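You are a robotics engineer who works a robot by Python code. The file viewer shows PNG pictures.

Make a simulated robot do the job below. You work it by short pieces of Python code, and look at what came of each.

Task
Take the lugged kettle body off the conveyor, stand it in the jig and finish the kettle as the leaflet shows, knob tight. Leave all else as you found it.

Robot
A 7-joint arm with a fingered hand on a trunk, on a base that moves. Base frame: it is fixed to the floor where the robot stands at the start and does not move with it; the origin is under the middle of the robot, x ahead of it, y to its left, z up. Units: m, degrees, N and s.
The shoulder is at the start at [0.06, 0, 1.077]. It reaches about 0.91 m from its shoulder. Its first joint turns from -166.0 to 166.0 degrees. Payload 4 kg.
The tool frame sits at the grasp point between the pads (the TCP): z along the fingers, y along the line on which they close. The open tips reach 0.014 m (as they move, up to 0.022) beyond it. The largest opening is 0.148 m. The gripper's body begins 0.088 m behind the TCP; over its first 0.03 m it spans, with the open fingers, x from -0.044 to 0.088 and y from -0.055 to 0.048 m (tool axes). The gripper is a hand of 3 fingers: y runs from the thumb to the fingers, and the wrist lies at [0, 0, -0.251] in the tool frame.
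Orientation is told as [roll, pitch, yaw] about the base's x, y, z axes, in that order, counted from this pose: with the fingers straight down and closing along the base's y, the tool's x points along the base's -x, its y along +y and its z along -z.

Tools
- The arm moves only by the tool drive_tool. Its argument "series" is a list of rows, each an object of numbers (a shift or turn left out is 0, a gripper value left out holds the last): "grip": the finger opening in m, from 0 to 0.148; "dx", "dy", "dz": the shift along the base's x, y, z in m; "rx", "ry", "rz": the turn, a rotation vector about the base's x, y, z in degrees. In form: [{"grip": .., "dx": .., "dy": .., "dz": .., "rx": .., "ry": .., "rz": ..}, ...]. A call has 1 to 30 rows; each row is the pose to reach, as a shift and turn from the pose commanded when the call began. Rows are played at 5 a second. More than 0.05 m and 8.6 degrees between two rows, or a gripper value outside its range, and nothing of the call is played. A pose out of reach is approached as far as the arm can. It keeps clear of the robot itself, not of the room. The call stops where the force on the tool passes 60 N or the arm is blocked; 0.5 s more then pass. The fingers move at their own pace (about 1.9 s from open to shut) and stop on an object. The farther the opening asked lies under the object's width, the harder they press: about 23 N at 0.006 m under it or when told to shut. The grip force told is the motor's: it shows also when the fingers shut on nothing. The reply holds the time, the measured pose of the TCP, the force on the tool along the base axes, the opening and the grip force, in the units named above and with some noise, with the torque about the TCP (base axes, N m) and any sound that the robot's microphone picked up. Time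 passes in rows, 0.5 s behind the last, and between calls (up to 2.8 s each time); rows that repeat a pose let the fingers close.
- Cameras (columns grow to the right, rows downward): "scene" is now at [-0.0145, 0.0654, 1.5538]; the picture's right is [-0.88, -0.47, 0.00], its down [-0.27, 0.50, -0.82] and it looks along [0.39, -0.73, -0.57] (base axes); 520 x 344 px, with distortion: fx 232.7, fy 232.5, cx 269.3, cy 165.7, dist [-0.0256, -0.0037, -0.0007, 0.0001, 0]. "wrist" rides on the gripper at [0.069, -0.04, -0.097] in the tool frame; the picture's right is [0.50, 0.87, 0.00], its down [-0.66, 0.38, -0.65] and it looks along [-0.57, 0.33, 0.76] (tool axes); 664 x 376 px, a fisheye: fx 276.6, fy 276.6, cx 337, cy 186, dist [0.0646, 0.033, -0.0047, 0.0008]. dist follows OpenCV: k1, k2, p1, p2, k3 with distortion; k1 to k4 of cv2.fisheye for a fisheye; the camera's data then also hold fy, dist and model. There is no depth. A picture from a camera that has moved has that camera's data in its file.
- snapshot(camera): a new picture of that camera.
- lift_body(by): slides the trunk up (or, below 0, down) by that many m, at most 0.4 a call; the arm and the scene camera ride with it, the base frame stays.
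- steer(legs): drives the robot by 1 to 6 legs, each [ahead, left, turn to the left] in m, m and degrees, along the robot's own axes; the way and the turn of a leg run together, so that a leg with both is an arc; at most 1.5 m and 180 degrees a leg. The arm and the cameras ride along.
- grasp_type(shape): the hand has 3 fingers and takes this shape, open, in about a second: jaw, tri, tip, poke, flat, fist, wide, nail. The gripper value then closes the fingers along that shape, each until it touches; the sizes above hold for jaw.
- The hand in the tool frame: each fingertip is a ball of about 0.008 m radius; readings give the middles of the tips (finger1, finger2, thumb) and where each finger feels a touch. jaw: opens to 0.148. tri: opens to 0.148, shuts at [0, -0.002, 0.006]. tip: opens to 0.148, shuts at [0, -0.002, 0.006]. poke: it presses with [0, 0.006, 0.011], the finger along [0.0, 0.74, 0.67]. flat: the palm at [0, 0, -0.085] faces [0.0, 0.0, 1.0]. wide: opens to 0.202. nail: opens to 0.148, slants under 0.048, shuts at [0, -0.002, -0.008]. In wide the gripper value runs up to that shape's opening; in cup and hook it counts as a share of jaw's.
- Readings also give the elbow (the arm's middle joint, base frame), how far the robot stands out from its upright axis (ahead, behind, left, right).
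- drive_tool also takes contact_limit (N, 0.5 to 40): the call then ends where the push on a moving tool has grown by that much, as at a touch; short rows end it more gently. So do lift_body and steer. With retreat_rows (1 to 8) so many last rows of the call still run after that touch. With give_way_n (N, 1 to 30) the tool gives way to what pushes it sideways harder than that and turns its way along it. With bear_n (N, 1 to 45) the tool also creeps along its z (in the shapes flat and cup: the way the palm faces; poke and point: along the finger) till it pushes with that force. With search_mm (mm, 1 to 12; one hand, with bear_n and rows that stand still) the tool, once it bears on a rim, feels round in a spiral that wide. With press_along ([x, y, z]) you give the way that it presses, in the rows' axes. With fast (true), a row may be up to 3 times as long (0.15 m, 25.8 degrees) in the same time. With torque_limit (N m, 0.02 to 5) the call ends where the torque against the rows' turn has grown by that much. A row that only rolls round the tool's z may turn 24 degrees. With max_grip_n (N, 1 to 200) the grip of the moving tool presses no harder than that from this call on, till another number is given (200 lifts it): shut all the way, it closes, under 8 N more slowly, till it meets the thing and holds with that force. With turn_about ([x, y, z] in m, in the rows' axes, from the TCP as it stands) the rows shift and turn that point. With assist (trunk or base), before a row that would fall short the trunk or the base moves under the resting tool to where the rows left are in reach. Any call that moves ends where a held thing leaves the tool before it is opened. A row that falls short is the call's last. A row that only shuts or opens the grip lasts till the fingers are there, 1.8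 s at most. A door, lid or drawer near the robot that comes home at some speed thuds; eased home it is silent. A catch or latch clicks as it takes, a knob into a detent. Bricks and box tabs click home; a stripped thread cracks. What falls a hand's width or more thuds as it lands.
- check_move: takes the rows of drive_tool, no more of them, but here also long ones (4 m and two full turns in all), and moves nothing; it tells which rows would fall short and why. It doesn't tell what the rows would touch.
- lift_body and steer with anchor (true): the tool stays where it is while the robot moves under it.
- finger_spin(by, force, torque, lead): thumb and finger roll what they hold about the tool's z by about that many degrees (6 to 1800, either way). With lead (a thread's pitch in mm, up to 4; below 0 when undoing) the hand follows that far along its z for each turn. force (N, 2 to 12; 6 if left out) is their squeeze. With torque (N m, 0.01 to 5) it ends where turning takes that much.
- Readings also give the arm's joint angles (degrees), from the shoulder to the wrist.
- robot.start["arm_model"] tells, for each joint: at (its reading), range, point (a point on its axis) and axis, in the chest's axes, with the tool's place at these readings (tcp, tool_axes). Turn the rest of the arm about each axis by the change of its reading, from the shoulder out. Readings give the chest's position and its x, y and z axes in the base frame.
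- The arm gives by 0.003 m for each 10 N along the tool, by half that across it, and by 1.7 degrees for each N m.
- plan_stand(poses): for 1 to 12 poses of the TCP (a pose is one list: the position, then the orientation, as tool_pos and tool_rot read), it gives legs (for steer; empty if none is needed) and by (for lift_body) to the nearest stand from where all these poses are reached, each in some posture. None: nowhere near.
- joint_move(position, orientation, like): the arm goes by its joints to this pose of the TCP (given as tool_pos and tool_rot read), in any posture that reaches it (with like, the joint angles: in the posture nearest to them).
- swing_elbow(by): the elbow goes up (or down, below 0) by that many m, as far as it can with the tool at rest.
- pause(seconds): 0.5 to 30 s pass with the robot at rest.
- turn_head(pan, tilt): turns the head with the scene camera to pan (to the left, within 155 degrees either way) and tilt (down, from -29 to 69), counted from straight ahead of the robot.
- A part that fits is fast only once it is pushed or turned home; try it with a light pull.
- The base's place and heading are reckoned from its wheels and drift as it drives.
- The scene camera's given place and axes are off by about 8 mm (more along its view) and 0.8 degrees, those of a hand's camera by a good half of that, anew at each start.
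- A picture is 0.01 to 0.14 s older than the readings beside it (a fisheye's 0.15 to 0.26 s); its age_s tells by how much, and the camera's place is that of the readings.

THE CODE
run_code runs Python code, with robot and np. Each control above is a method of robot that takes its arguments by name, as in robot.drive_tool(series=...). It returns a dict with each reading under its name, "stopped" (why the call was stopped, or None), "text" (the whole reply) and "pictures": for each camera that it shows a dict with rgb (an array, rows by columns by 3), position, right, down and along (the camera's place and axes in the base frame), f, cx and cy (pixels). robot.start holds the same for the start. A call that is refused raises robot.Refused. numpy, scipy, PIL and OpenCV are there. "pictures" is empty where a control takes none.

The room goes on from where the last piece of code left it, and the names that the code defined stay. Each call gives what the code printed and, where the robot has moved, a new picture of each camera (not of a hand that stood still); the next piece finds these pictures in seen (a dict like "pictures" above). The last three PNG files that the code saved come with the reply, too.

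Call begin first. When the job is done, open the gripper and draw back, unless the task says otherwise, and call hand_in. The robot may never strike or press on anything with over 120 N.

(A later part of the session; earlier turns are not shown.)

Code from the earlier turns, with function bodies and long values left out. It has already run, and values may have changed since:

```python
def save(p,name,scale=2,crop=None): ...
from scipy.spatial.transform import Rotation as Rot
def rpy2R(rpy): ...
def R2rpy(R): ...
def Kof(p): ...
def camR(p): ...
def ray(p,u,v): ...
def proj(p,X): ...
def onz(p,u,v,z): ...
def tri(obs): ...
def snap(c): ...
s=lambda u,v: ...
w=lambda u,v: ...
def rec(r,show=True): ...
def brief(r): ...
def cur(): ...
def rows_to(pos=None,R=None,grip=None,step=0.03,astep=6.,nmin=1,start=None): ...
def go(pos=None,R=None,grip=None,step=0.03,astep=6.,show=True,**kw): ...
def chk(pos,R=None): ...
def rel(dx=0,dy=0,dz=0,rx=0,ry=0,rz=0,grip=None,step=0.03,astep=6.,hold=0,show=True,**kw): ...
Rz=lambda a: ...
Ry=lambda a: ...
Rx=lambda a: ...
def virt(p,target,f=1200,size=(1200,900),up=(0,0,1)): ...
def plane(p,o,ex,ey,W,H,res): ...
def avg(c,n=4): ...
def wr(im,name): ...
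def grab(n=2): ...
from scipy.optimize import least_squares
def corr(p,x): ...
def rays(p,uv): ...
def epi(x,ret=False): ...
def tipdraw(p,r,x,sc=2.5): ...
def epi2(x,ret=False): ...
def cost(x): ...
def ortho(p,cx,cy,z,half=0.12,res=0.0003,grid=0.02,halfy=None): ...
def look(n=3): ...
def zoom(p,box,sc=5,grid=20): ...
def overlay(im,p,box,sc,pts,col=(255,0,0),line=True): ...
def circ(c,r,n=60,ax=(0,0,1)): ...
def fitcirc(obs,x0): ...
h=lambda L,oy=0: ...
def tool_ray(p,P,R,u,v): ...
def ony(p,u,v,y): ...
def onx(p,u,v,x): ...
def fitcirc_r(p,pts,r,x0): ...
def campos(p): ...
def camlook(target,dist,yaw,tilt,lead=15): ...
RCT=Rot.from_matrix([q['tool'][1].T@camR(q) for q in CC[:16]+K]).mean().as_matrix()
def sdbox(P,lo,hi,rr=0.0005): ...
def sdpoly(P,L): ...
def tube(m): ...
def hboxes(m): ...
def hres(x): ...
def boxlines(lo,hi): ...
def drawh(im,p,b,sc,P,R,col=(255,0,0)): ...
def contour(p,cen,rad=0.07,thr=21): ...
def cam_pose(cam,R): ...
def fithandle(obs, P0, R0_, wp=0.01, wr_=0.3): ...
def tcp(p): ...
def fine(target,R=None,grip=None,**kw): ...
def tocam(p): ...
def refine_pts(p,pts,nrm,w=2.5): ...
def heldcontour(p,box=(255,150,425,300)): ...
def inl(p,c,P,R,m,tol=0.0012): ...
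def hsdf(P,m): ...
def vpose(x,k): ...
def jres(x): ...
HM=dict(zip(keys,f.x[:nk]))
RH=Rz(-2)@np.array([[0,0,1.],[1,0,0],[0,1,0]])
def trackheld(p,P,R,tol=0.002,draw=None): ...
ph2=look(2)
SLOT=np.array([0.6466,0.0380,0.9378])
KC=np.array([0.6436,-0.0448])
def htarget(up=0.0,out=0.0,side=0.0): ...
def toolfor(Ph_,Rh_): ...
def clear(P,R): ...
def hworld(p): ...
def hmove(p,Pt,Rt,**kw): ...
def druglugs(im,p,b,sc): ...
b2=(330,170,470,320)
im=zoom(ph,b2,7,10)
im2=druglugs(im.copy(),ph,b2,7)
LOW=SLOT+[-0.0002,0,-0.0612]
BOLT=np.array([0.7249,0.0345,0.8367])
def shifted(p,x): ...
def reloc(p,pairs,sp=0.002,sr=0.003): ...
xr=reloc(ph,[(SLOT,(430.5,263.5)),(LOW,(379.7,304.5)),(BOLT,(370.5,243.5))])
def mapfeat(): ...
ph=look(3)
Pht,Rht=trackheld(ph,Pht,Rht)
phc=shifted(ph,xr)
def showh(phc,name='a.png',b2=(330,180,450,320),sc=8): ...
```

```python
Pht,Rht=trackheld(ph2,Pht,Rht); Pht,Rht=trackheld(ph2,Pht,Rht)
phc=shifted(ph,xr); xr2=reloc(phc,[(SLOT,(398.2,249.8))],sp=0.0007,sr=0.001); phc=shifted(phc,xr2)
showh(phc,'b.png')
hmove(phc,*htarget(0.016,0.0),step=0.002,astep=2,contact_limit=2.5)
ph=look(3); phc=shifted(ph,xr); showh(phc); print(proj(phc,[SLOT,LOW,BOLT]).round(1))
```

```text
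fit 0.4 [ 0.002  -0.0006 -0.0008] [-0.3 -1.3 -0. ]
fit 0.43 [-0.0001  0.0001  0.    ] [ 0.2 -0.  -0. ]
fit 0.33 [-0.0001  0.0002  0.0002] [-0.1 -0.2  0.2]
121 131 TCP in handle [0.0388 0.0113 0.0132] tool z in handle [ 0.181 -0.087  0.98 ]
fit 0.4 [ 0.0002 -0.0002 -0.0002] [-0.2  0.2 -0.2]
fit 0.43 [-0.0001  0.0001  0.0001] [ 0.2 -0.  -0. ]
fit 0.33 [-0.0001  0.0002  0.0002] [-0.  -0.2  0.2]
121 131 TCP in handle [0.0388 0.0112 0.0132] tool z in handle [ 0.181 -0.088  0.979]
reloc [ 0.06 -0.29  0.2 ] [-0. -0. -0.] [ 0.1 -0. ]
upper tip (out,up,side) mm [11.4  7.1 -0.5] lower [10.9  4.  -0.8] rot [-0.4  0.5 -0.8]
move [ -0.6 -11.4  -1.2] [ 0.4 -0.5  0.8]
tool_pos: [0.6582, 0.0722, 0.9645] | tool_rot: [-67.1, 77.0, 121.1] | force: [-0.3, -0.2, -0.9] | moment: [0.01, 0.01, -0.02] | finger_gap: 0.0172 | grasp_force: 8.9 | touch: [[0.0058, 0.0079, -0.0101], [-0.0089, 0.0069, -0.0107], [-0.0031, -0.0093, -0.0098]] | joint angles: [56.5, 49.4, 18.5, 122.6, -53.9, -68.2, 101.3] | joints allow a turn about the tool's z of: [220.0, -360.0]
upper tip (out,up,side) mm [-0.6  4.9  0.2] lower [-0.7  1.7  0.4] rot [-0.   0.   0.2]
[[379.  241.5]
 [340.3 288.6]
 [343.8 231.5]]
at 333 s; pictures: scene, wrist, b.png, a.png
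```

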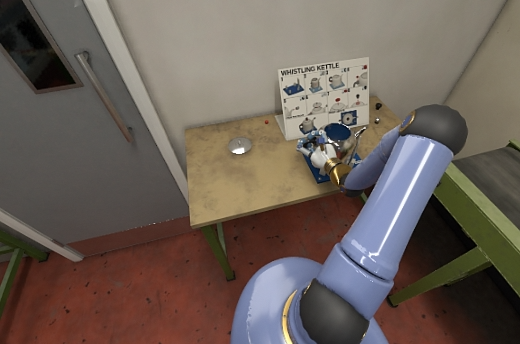

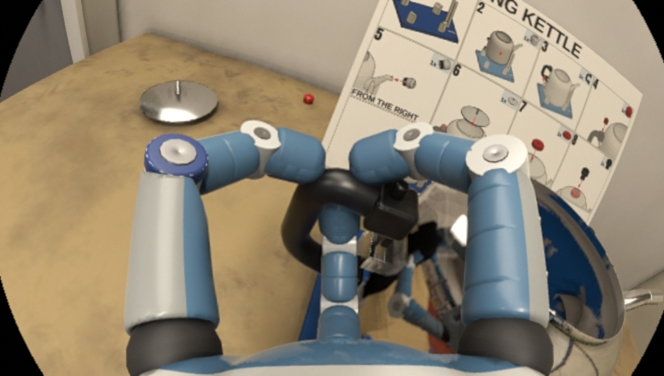

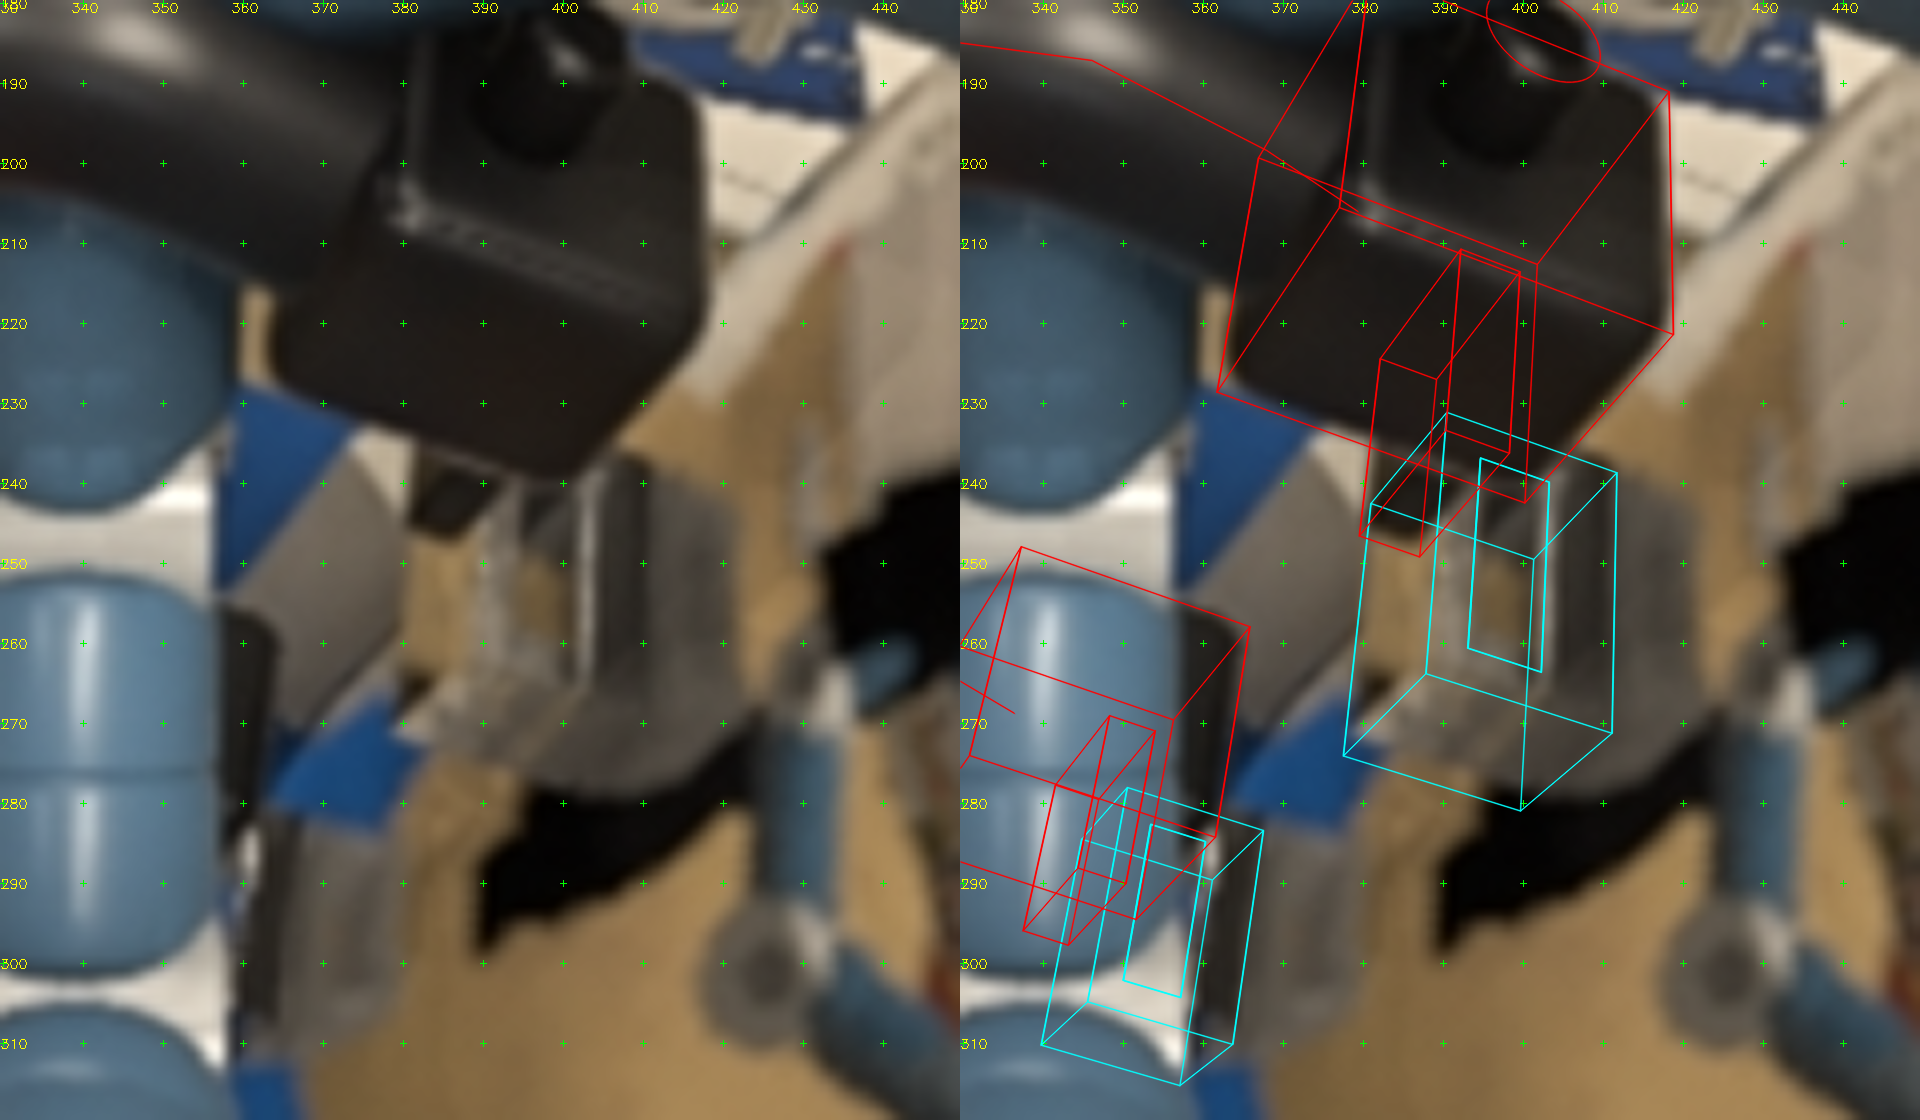

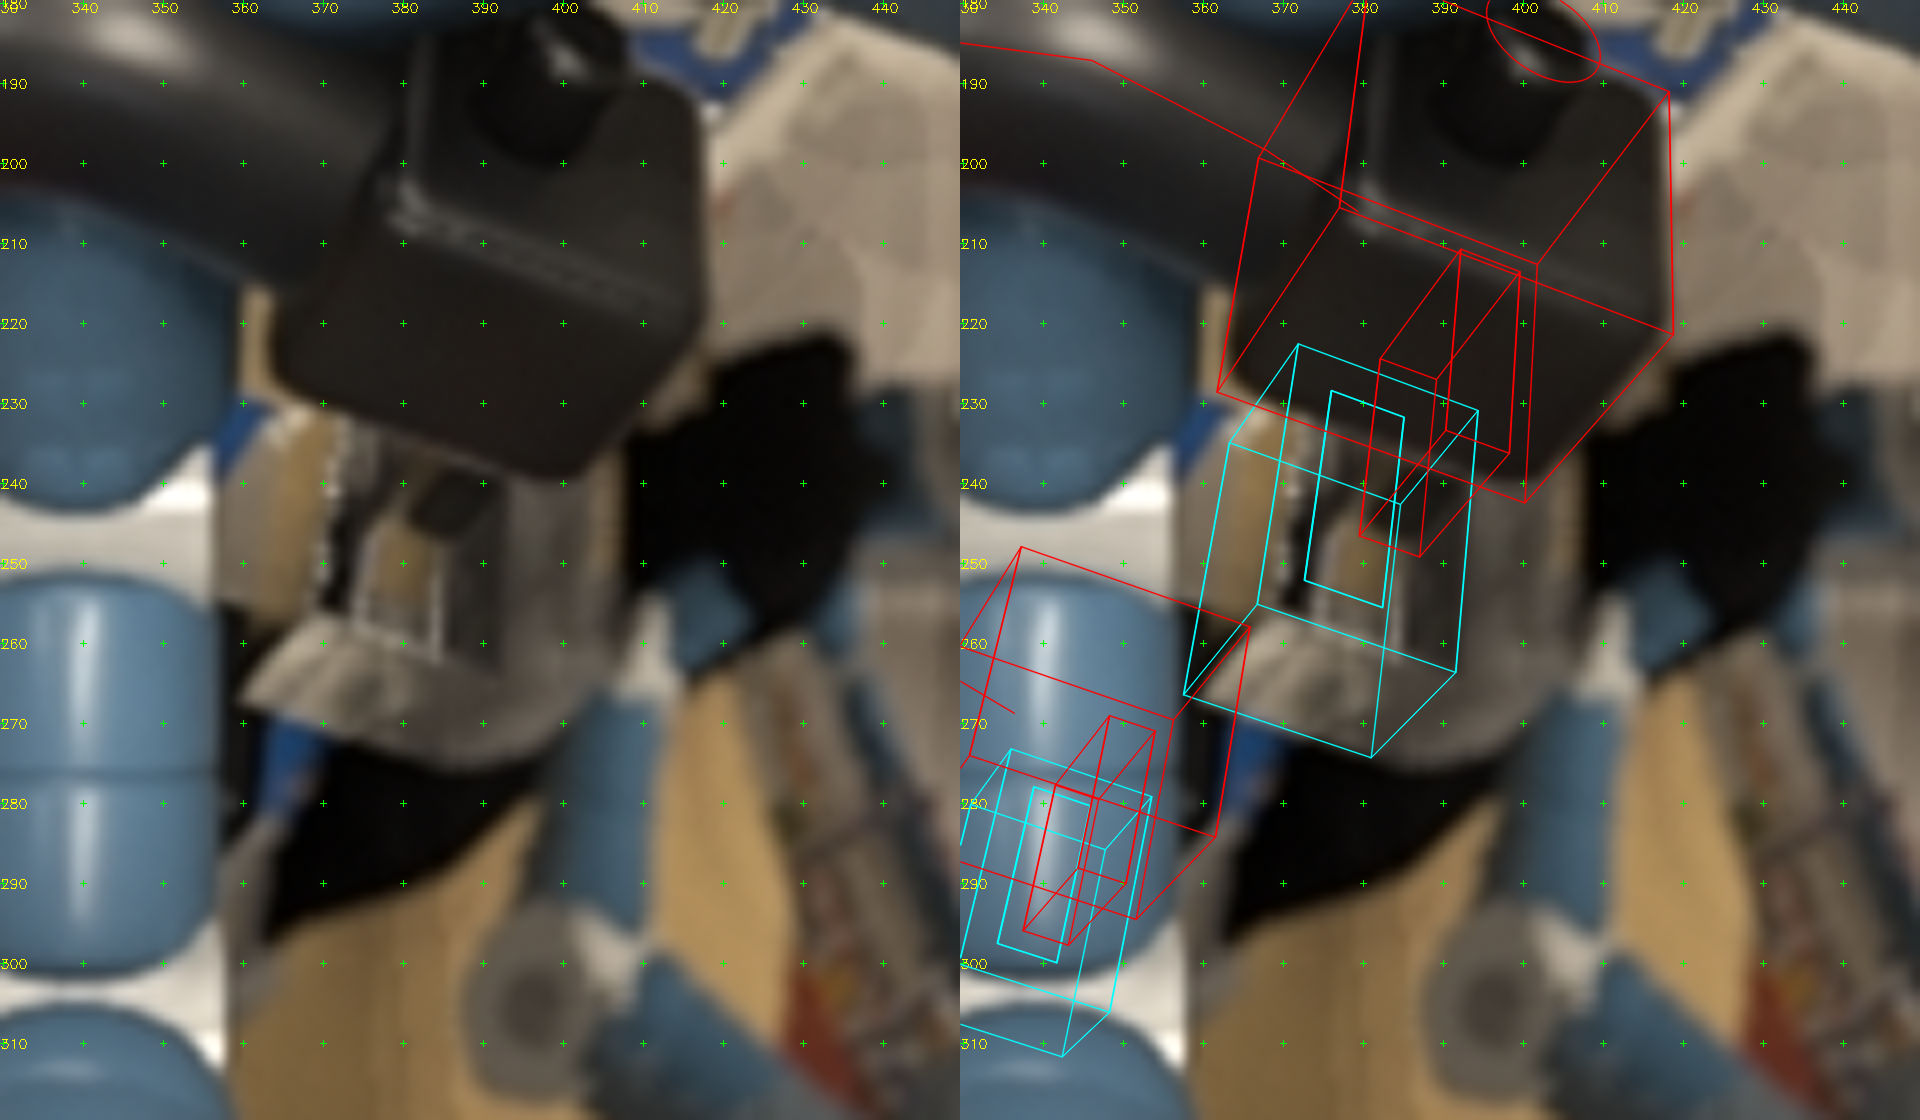

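```python
xr2=reloc(phc,[(SLOT,(381.0,243.0))],sp=0.0007,sr=0.001); phc=shifted(phc,xr2); showh(phc,'b.png')
P,R=hworld(phc); tl=(P+R@[0.0036,-HM['D']-HM['L2'],0]-LOW)@RH; tu=(P+R@[0.0036,-HM['L1'],0]-SLOT)@RH
e=(tl+tu)/2; d=-RH@[e[0],0,e[2]]; print(d)
rel(d[0],d[1],0,hold=1,show=False)
r=rel(dz=-0.012,step=0.0006,contact_limit=2)
rec(robot.pause(seconds=0.6))
ph=look(3); phc=shifted(ph,xr); showh(phc)
```

```text
reloc [ 0.47  0.95 -0.02] [ 0.01 -0.01  0.01] [-0.2 -0.2]
upper tip (out,up,side) mm [0.4 4.8 0.7] lower [0.3 1.7 0.9] rot [-0.   0.   0.2]
[-0.00079258 -0.00031507  0.        ]
tool_pos: [0.6572, 0.072, 0.9596] | tool_rot: [-66.8, 77.0, 121.2] | force: [1.5, 0.0, 1.4] | moment: [-0.02, 0.04, -0.01] | finger_gap: 0.0176 | grasp_force: 9.1 | touch: [[0.0067, 0.0087, -0.0113], [-0.0089, 0.0072, -0.0112], [-0.0029, -0.0097, -0.0107]] | joint angles: [56.5, 50.2, 18.2, 122.6, -54.0, -68.6, 100.7] | joints allow a turn about the tool's z of: [220.0, -360.0] | stopped in row 11: the force on the tool changed by as much as was asked; the commanded pose now lies on the row's line, as far along as the tool got
tool_pos: [0.6572, 0.072, 0.9597] | tool_rot: [-66.9, 77.0, 121.2] | force: [-0.7, 0.1, 0.8] | mean force: [0.08, 0.66, 0.89] | moment: [-0.03, 0.02, 0.03] | finger_gap: 0.0174 | grasp_force: 8.7 | touch: [[0.0071, 0.0073, -0.011], [-0.0092, 0.0064, -0.0115], [-0.0025, -0.0097, -0.0105]] | joint angles: [56.5, 50.2, 18.2, 122.6, -54.1, -68.6, 100.7]
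upper tip (out,up,side) mm [-1.4  0.1 -1.6] lower [-1.5 -3.1 -1.3] rot [-0.1 -0.1  0.2]
at 338 s; pictures: scene, wrist, b.png, a.png
```

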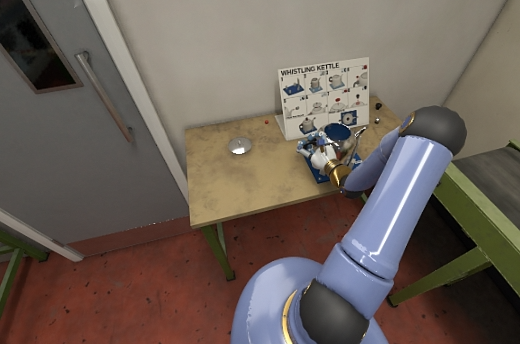

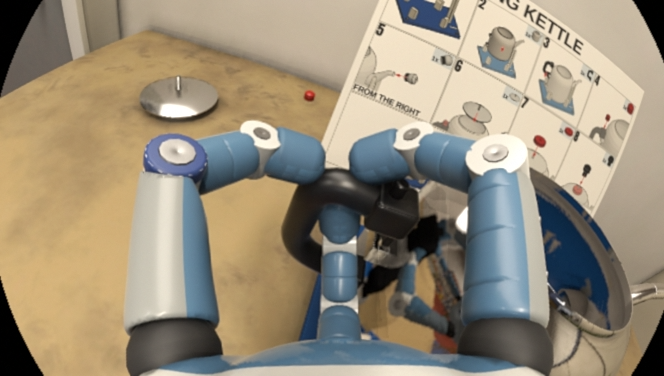

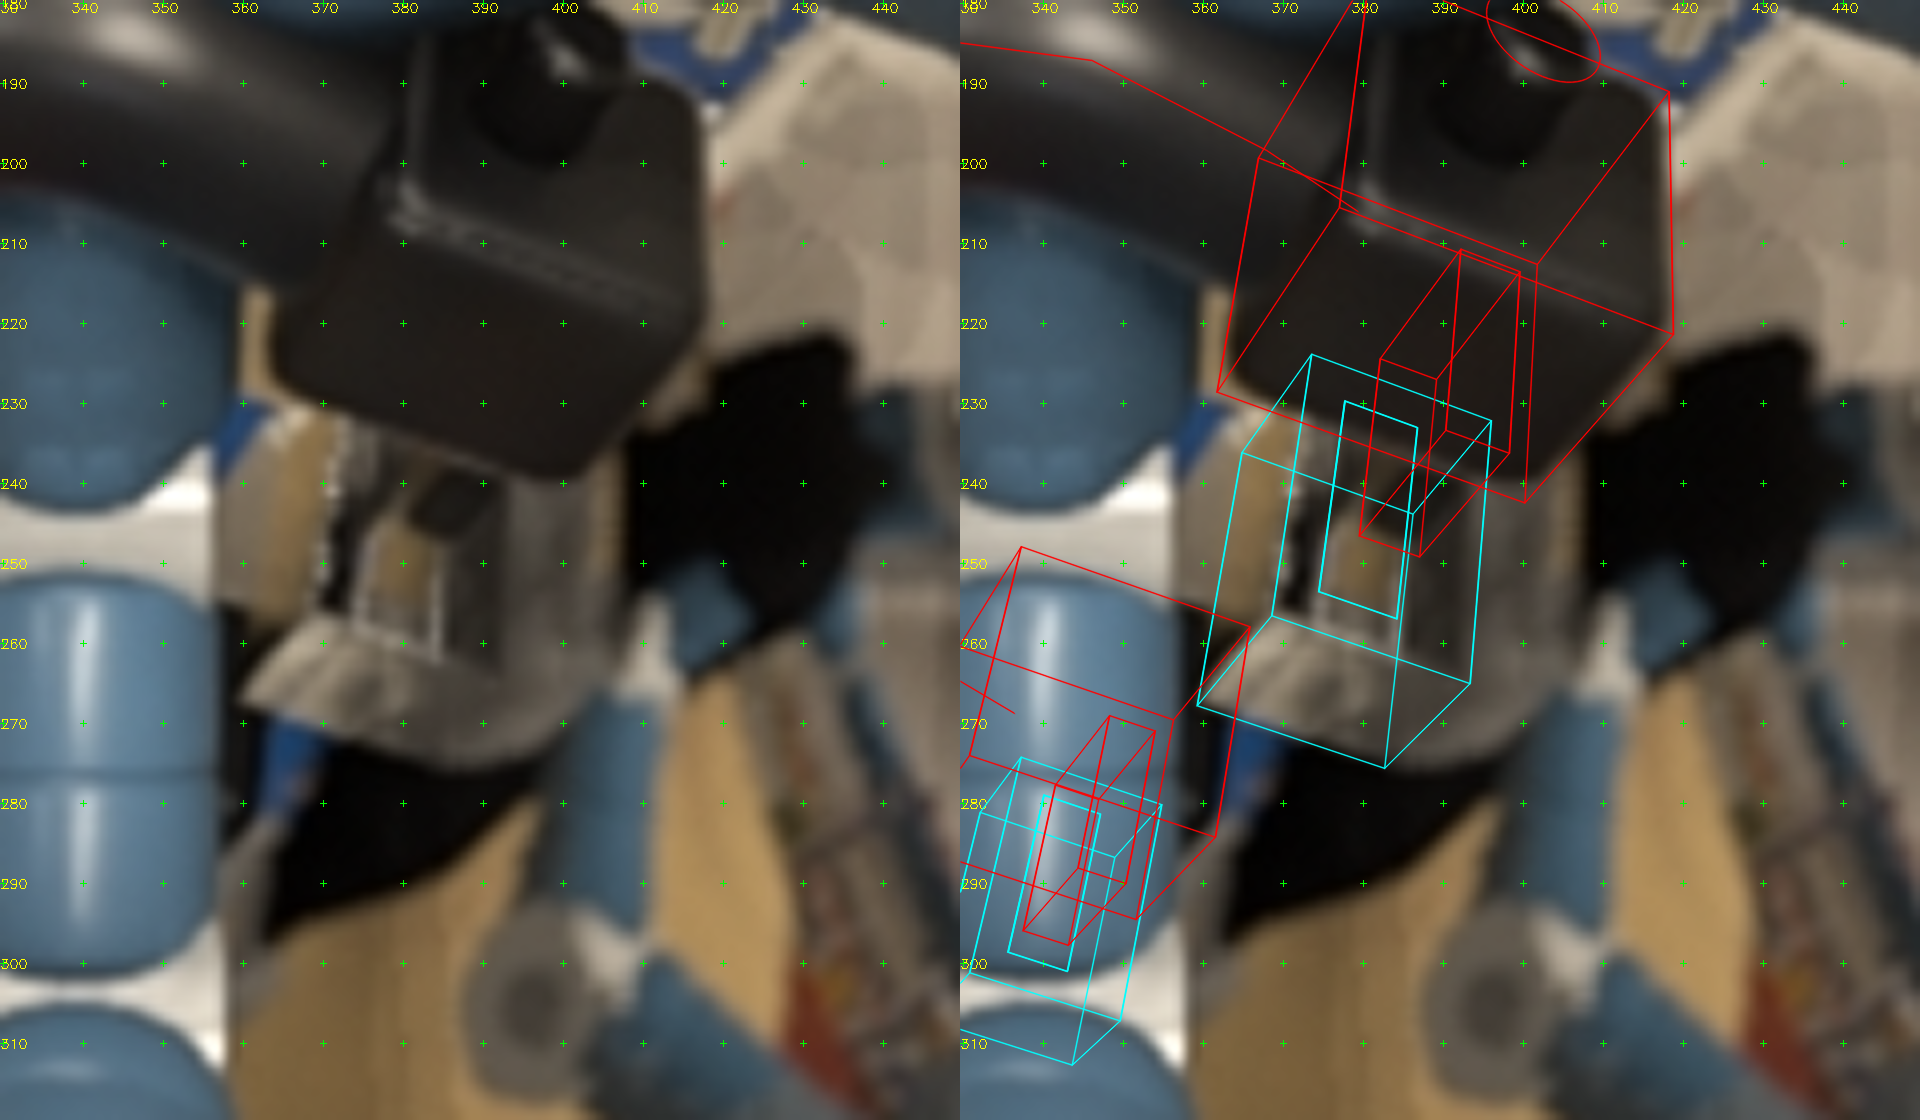

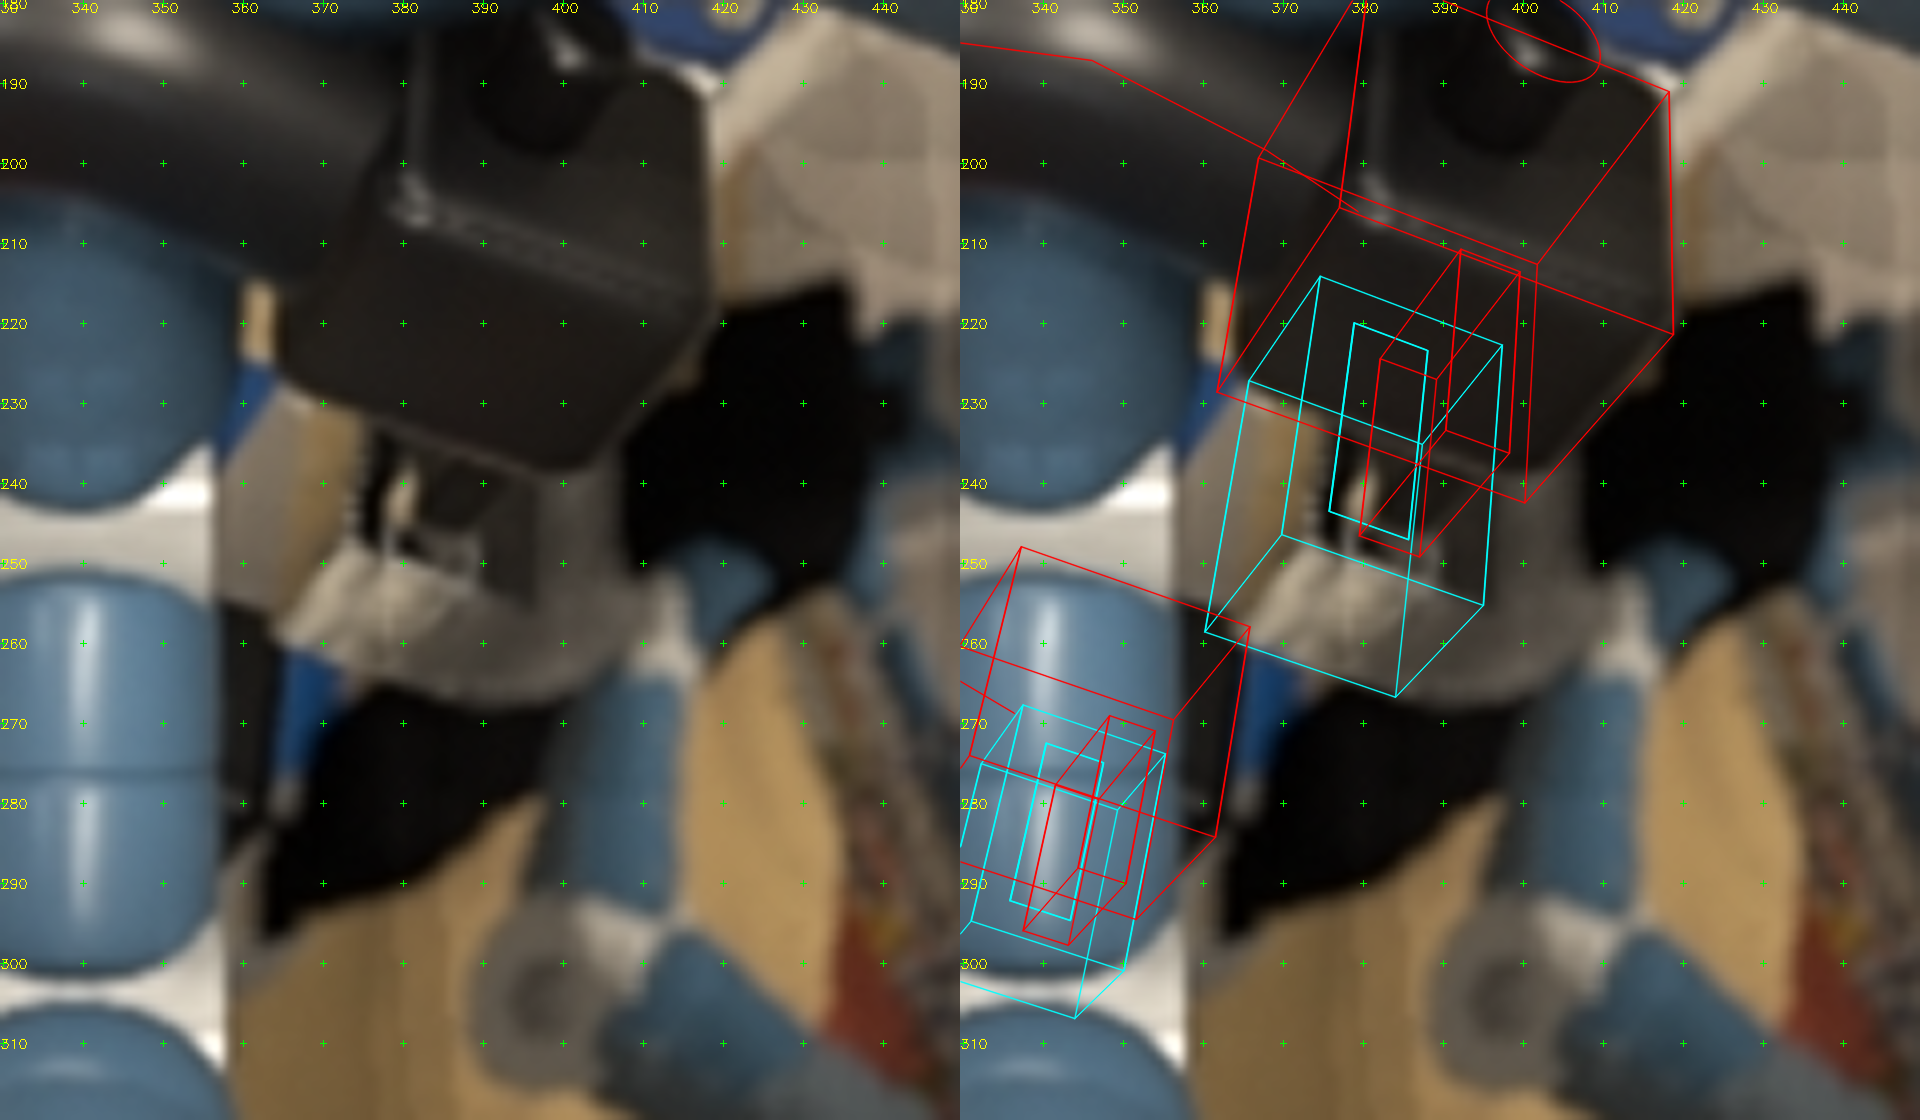

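```python
rel(dx=0.0003,dy=0.0008,hold=2)
r=rel(dz=-0.008,step=0.0005,contact_limit=2.5)
rec(robot.pause(seconds=0.6))
ph=look(3); phc=shifted(ph,xr); showh(phc)
```

```text
tool_pos: [0.6572, 0.072, 0.9597] | tool_rot: [-66.9, 77.0, 121.2] | force: [-0.5, 0.0, 2.3] | mean force: [0.19, 0.67, 0.78] | moment: [0.02, -0.01, -0.01] | finger_gap: 0.0174 | grasp_force: 9.0 | touch: [[0.0066, 0.0085, -0.0105], [-0.0088, 0.0073, -0.0112], [-0.0028, -0.0102, -0.01]] | joint angles: [56.5, 50.2, 18.2, 122.6, -54.1, -68.6, 100.7] | joints allow a turn about the tool's z of: [220.0, -360.0]
tool_pos: [0.657, 0.0735, 0.9585] | tool_rot: [-66.8, 77.0, 121.4] | force: [-0.7, 1.1, 1.6] | moment: [0.01, 0.03, 0.01] | finger_gap: 0.0174 | grasp_force: 9.3 | touch: [[0.0072, 0.0064, -0.0113], [-0.0095, 0.0068, -0.0111], [-0.0026, -0.0095, -0.0097]] | joint angles: [56.3, 50.3, 18.3, 122.6, -53.8, -68.7, 100.4] | joints allow a turn about the tool's z of: [220.0, -360.0] | stopped in row 7: the force on the tool changed by as much as was asked; the commanded pose now lies on the row's line, as far along as the tool got
tool_pos: [0.657, 0.0735, 0.9585] | tool_rot: [-67.0, 77.1, 121.3] | force: [1.2, 1.1, 1.7] | mean force: [0.4, 0.49, 1.91] | moment: [-0.02, 0.02, 0.01] | finger_gap: 0.0174 | grasp_force: 8.9 | touch: [[0.007, 0.0071, -0.0111], [-0.0087, 0.0071, -0.0106], [-0.0036, -0.0103, -0.0102]] | joint angles: [56.3, 50.3, 18.3, 122.6, -53.8, -68.7, 100.4]
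upper tip (out,up,side) mm [ 0.8 -1.4 -0.7] lower [ 0.7 -4.6 -0.6] rot [-0.1  0.   0.1]
at 341 s; pictures: scene, wrist, a.png
```

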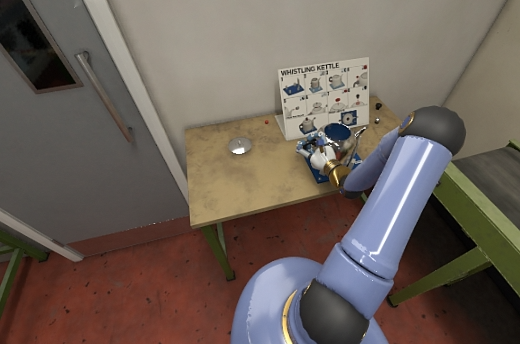

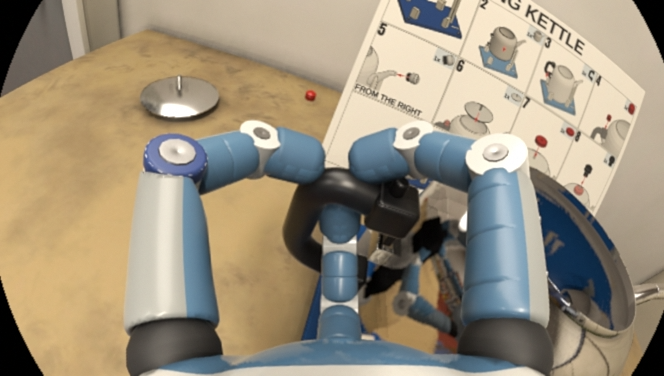

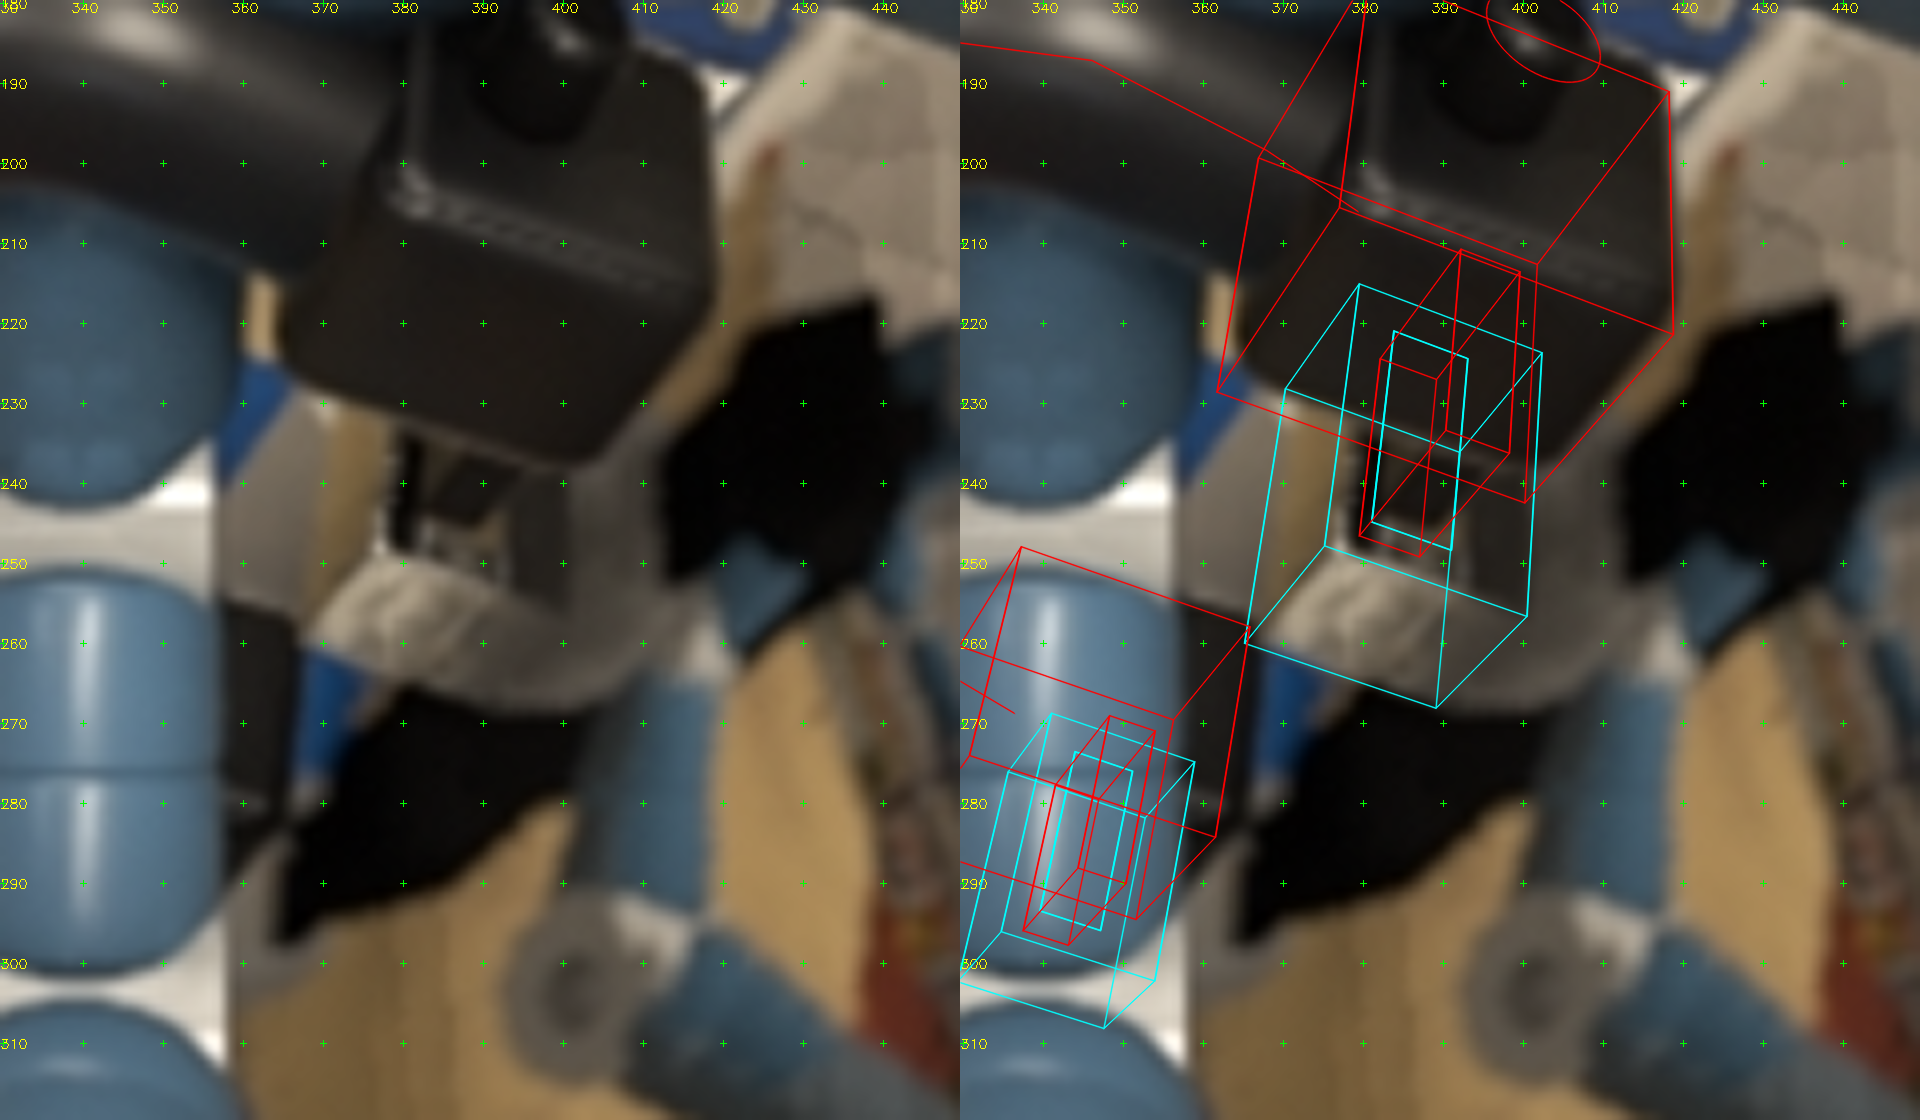

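```python
rel(dz=0.004,step=0.002,hold=1,show=False)
rel(dx=0.0014,dy=-0.0012,hold=2)
ph=look(3); phc=shifted(ph,xr); showh(phc)
```

```text
tool_pos: [0.6588, 0.0715, 0.9608] | tool_rot: [-67.1, 77.0, 121.1] | force: [0.3, 0.0, -0.8] | mean force: [-0.65, 0.3, -0.62] | moment: [0.0, -0.02, 0.02] | finger_gap: 0.0177 | grasp_force: 9.5 | touch: [[0.0061, 0.0083, -0.0117], [-0.0097, 0.0065, -0.0114], [-0.0022, -0.0103, -0.0098]] | joint angles: [56.4, 49.9, 18.4, 122.4, -54.0, -68.3, 101.1] | joints allow a turn about the tool's z of: [220.0, -360.0]
upper tip (out,up,side) mm [-2.   3.   0.6] lower [-2.  -0.2  0.8] rot [-0.   0.   0.2]
at 343 s; pictures: scene, wrist, a.png
```

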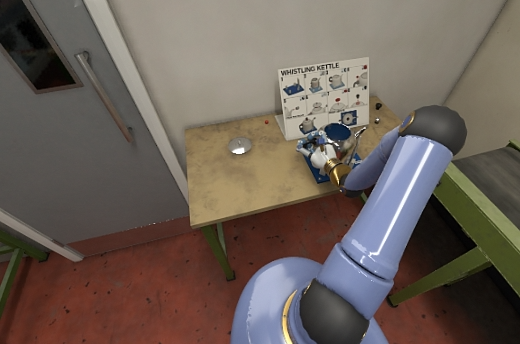

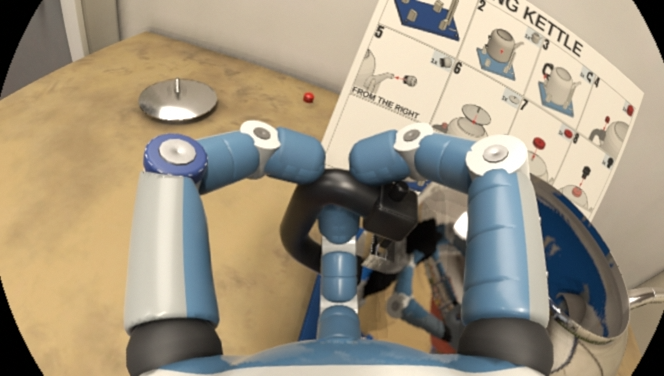

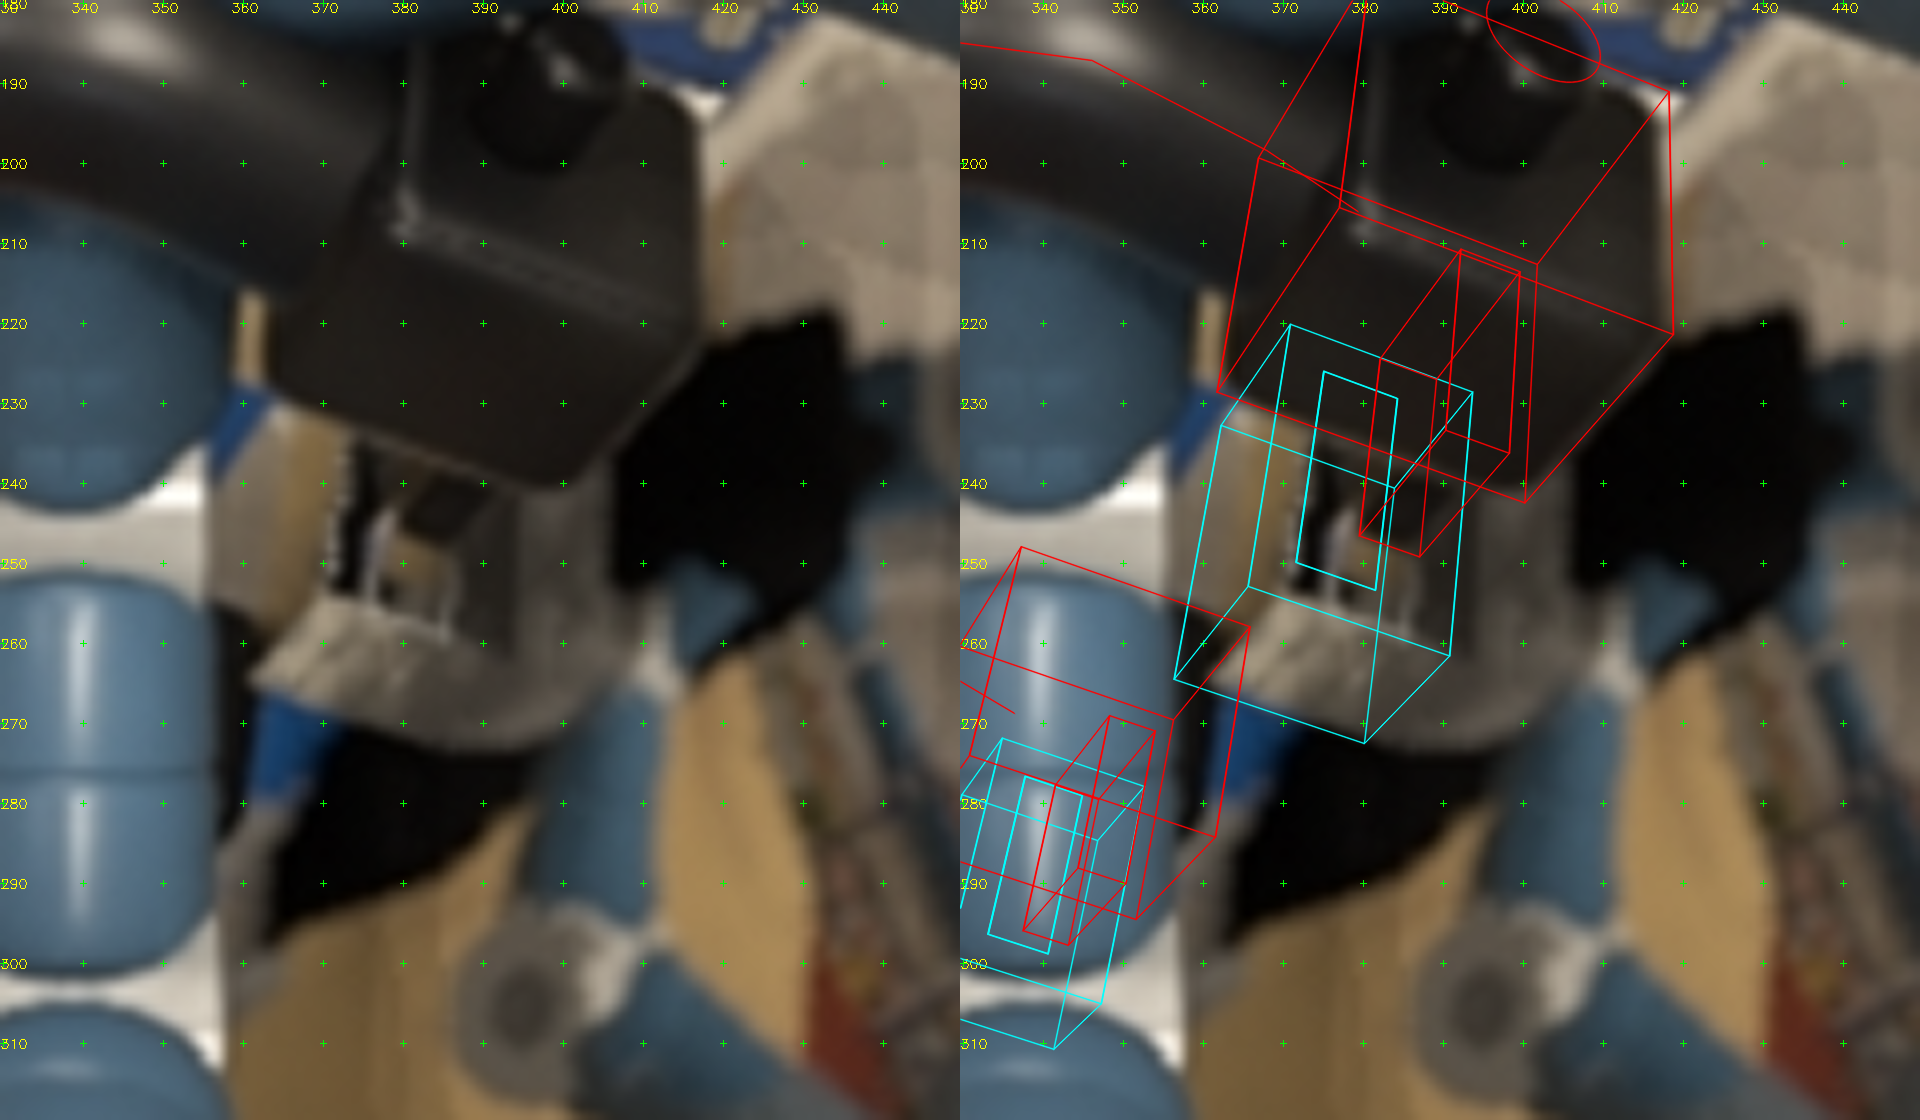

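```python
rel(dx=-0.0006,dy=0.0008,hold=1,show=False)
rows=[]
for i in range(1,29):
    a=i*2*np.pi/10; rr=0.0013*min(1,i/5)*min(1,(28-i)/3)
    rows.append(dict(dx=rr*np.cos(a),dy=rr*np.sin(a)*0.8,dz=-0.0025*min(1,i/4)-0.003*i/28))
r=rec(robot.drive_tool(series=rows,contact_limit=3.5))
rec(robot.pause(seconds=0.6))
ph=look(3); phc=shifted(ph,xr); showh(phc)
```

```text
tool_pos: [0.6576, 0.0749, 0.9607] | tool_rot: [-67.2, 77.0, 121.1] | force: [0.3, 0.5, 1.7] | moment: [0.0, -0.01, 0.02] | finger_gap: 0.0174 | grasp_force: 9.6 | touch: [[0.006, 0.0087, -0.0117], [-0.0098, 0.0074, -0.0108], [-0.003, -0.0107, -0.0099]] | joint angles: [56.5, 50.1, 18.4, 122.7, -53.9, -68.6, 100.6] | joints allow a turn about the tool's z of: [220.0, -360.0] | stopped in row 6: the force on the tool changed by as much as was asked; the commanded pose now lies on the row's line, as far along as the tool got
tool_pos: [0.6563, 0.0733, 0.9601] | tool_rot: [-67.2, 77.0, 121.1] | force: [0.2, 1.3, 1.2] | mean force: [0.32, 0.56, 1.57] | moment: [-0.01, 0.0, 0.0] | finger_gap: 0.0174 | grasp_force: 9.2 | touch: [[0.0059, 0.008, -0.0108], [-0.0102, 0.0068, -0.0108], [-0.0032, -0.0101, -0.01]] | joint angles: [56.6, 50.0, 18.3, 122.8, -54.0, -68.7, 100.6]
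upper tip (out,up,side) mm [ 0.4  0.1 -2.6] lower [ 0.3 -3.1 -2.3] rot [-0.1 -0.1  0.1]
at 347 s; pictures: scene, wrist, a.png
```

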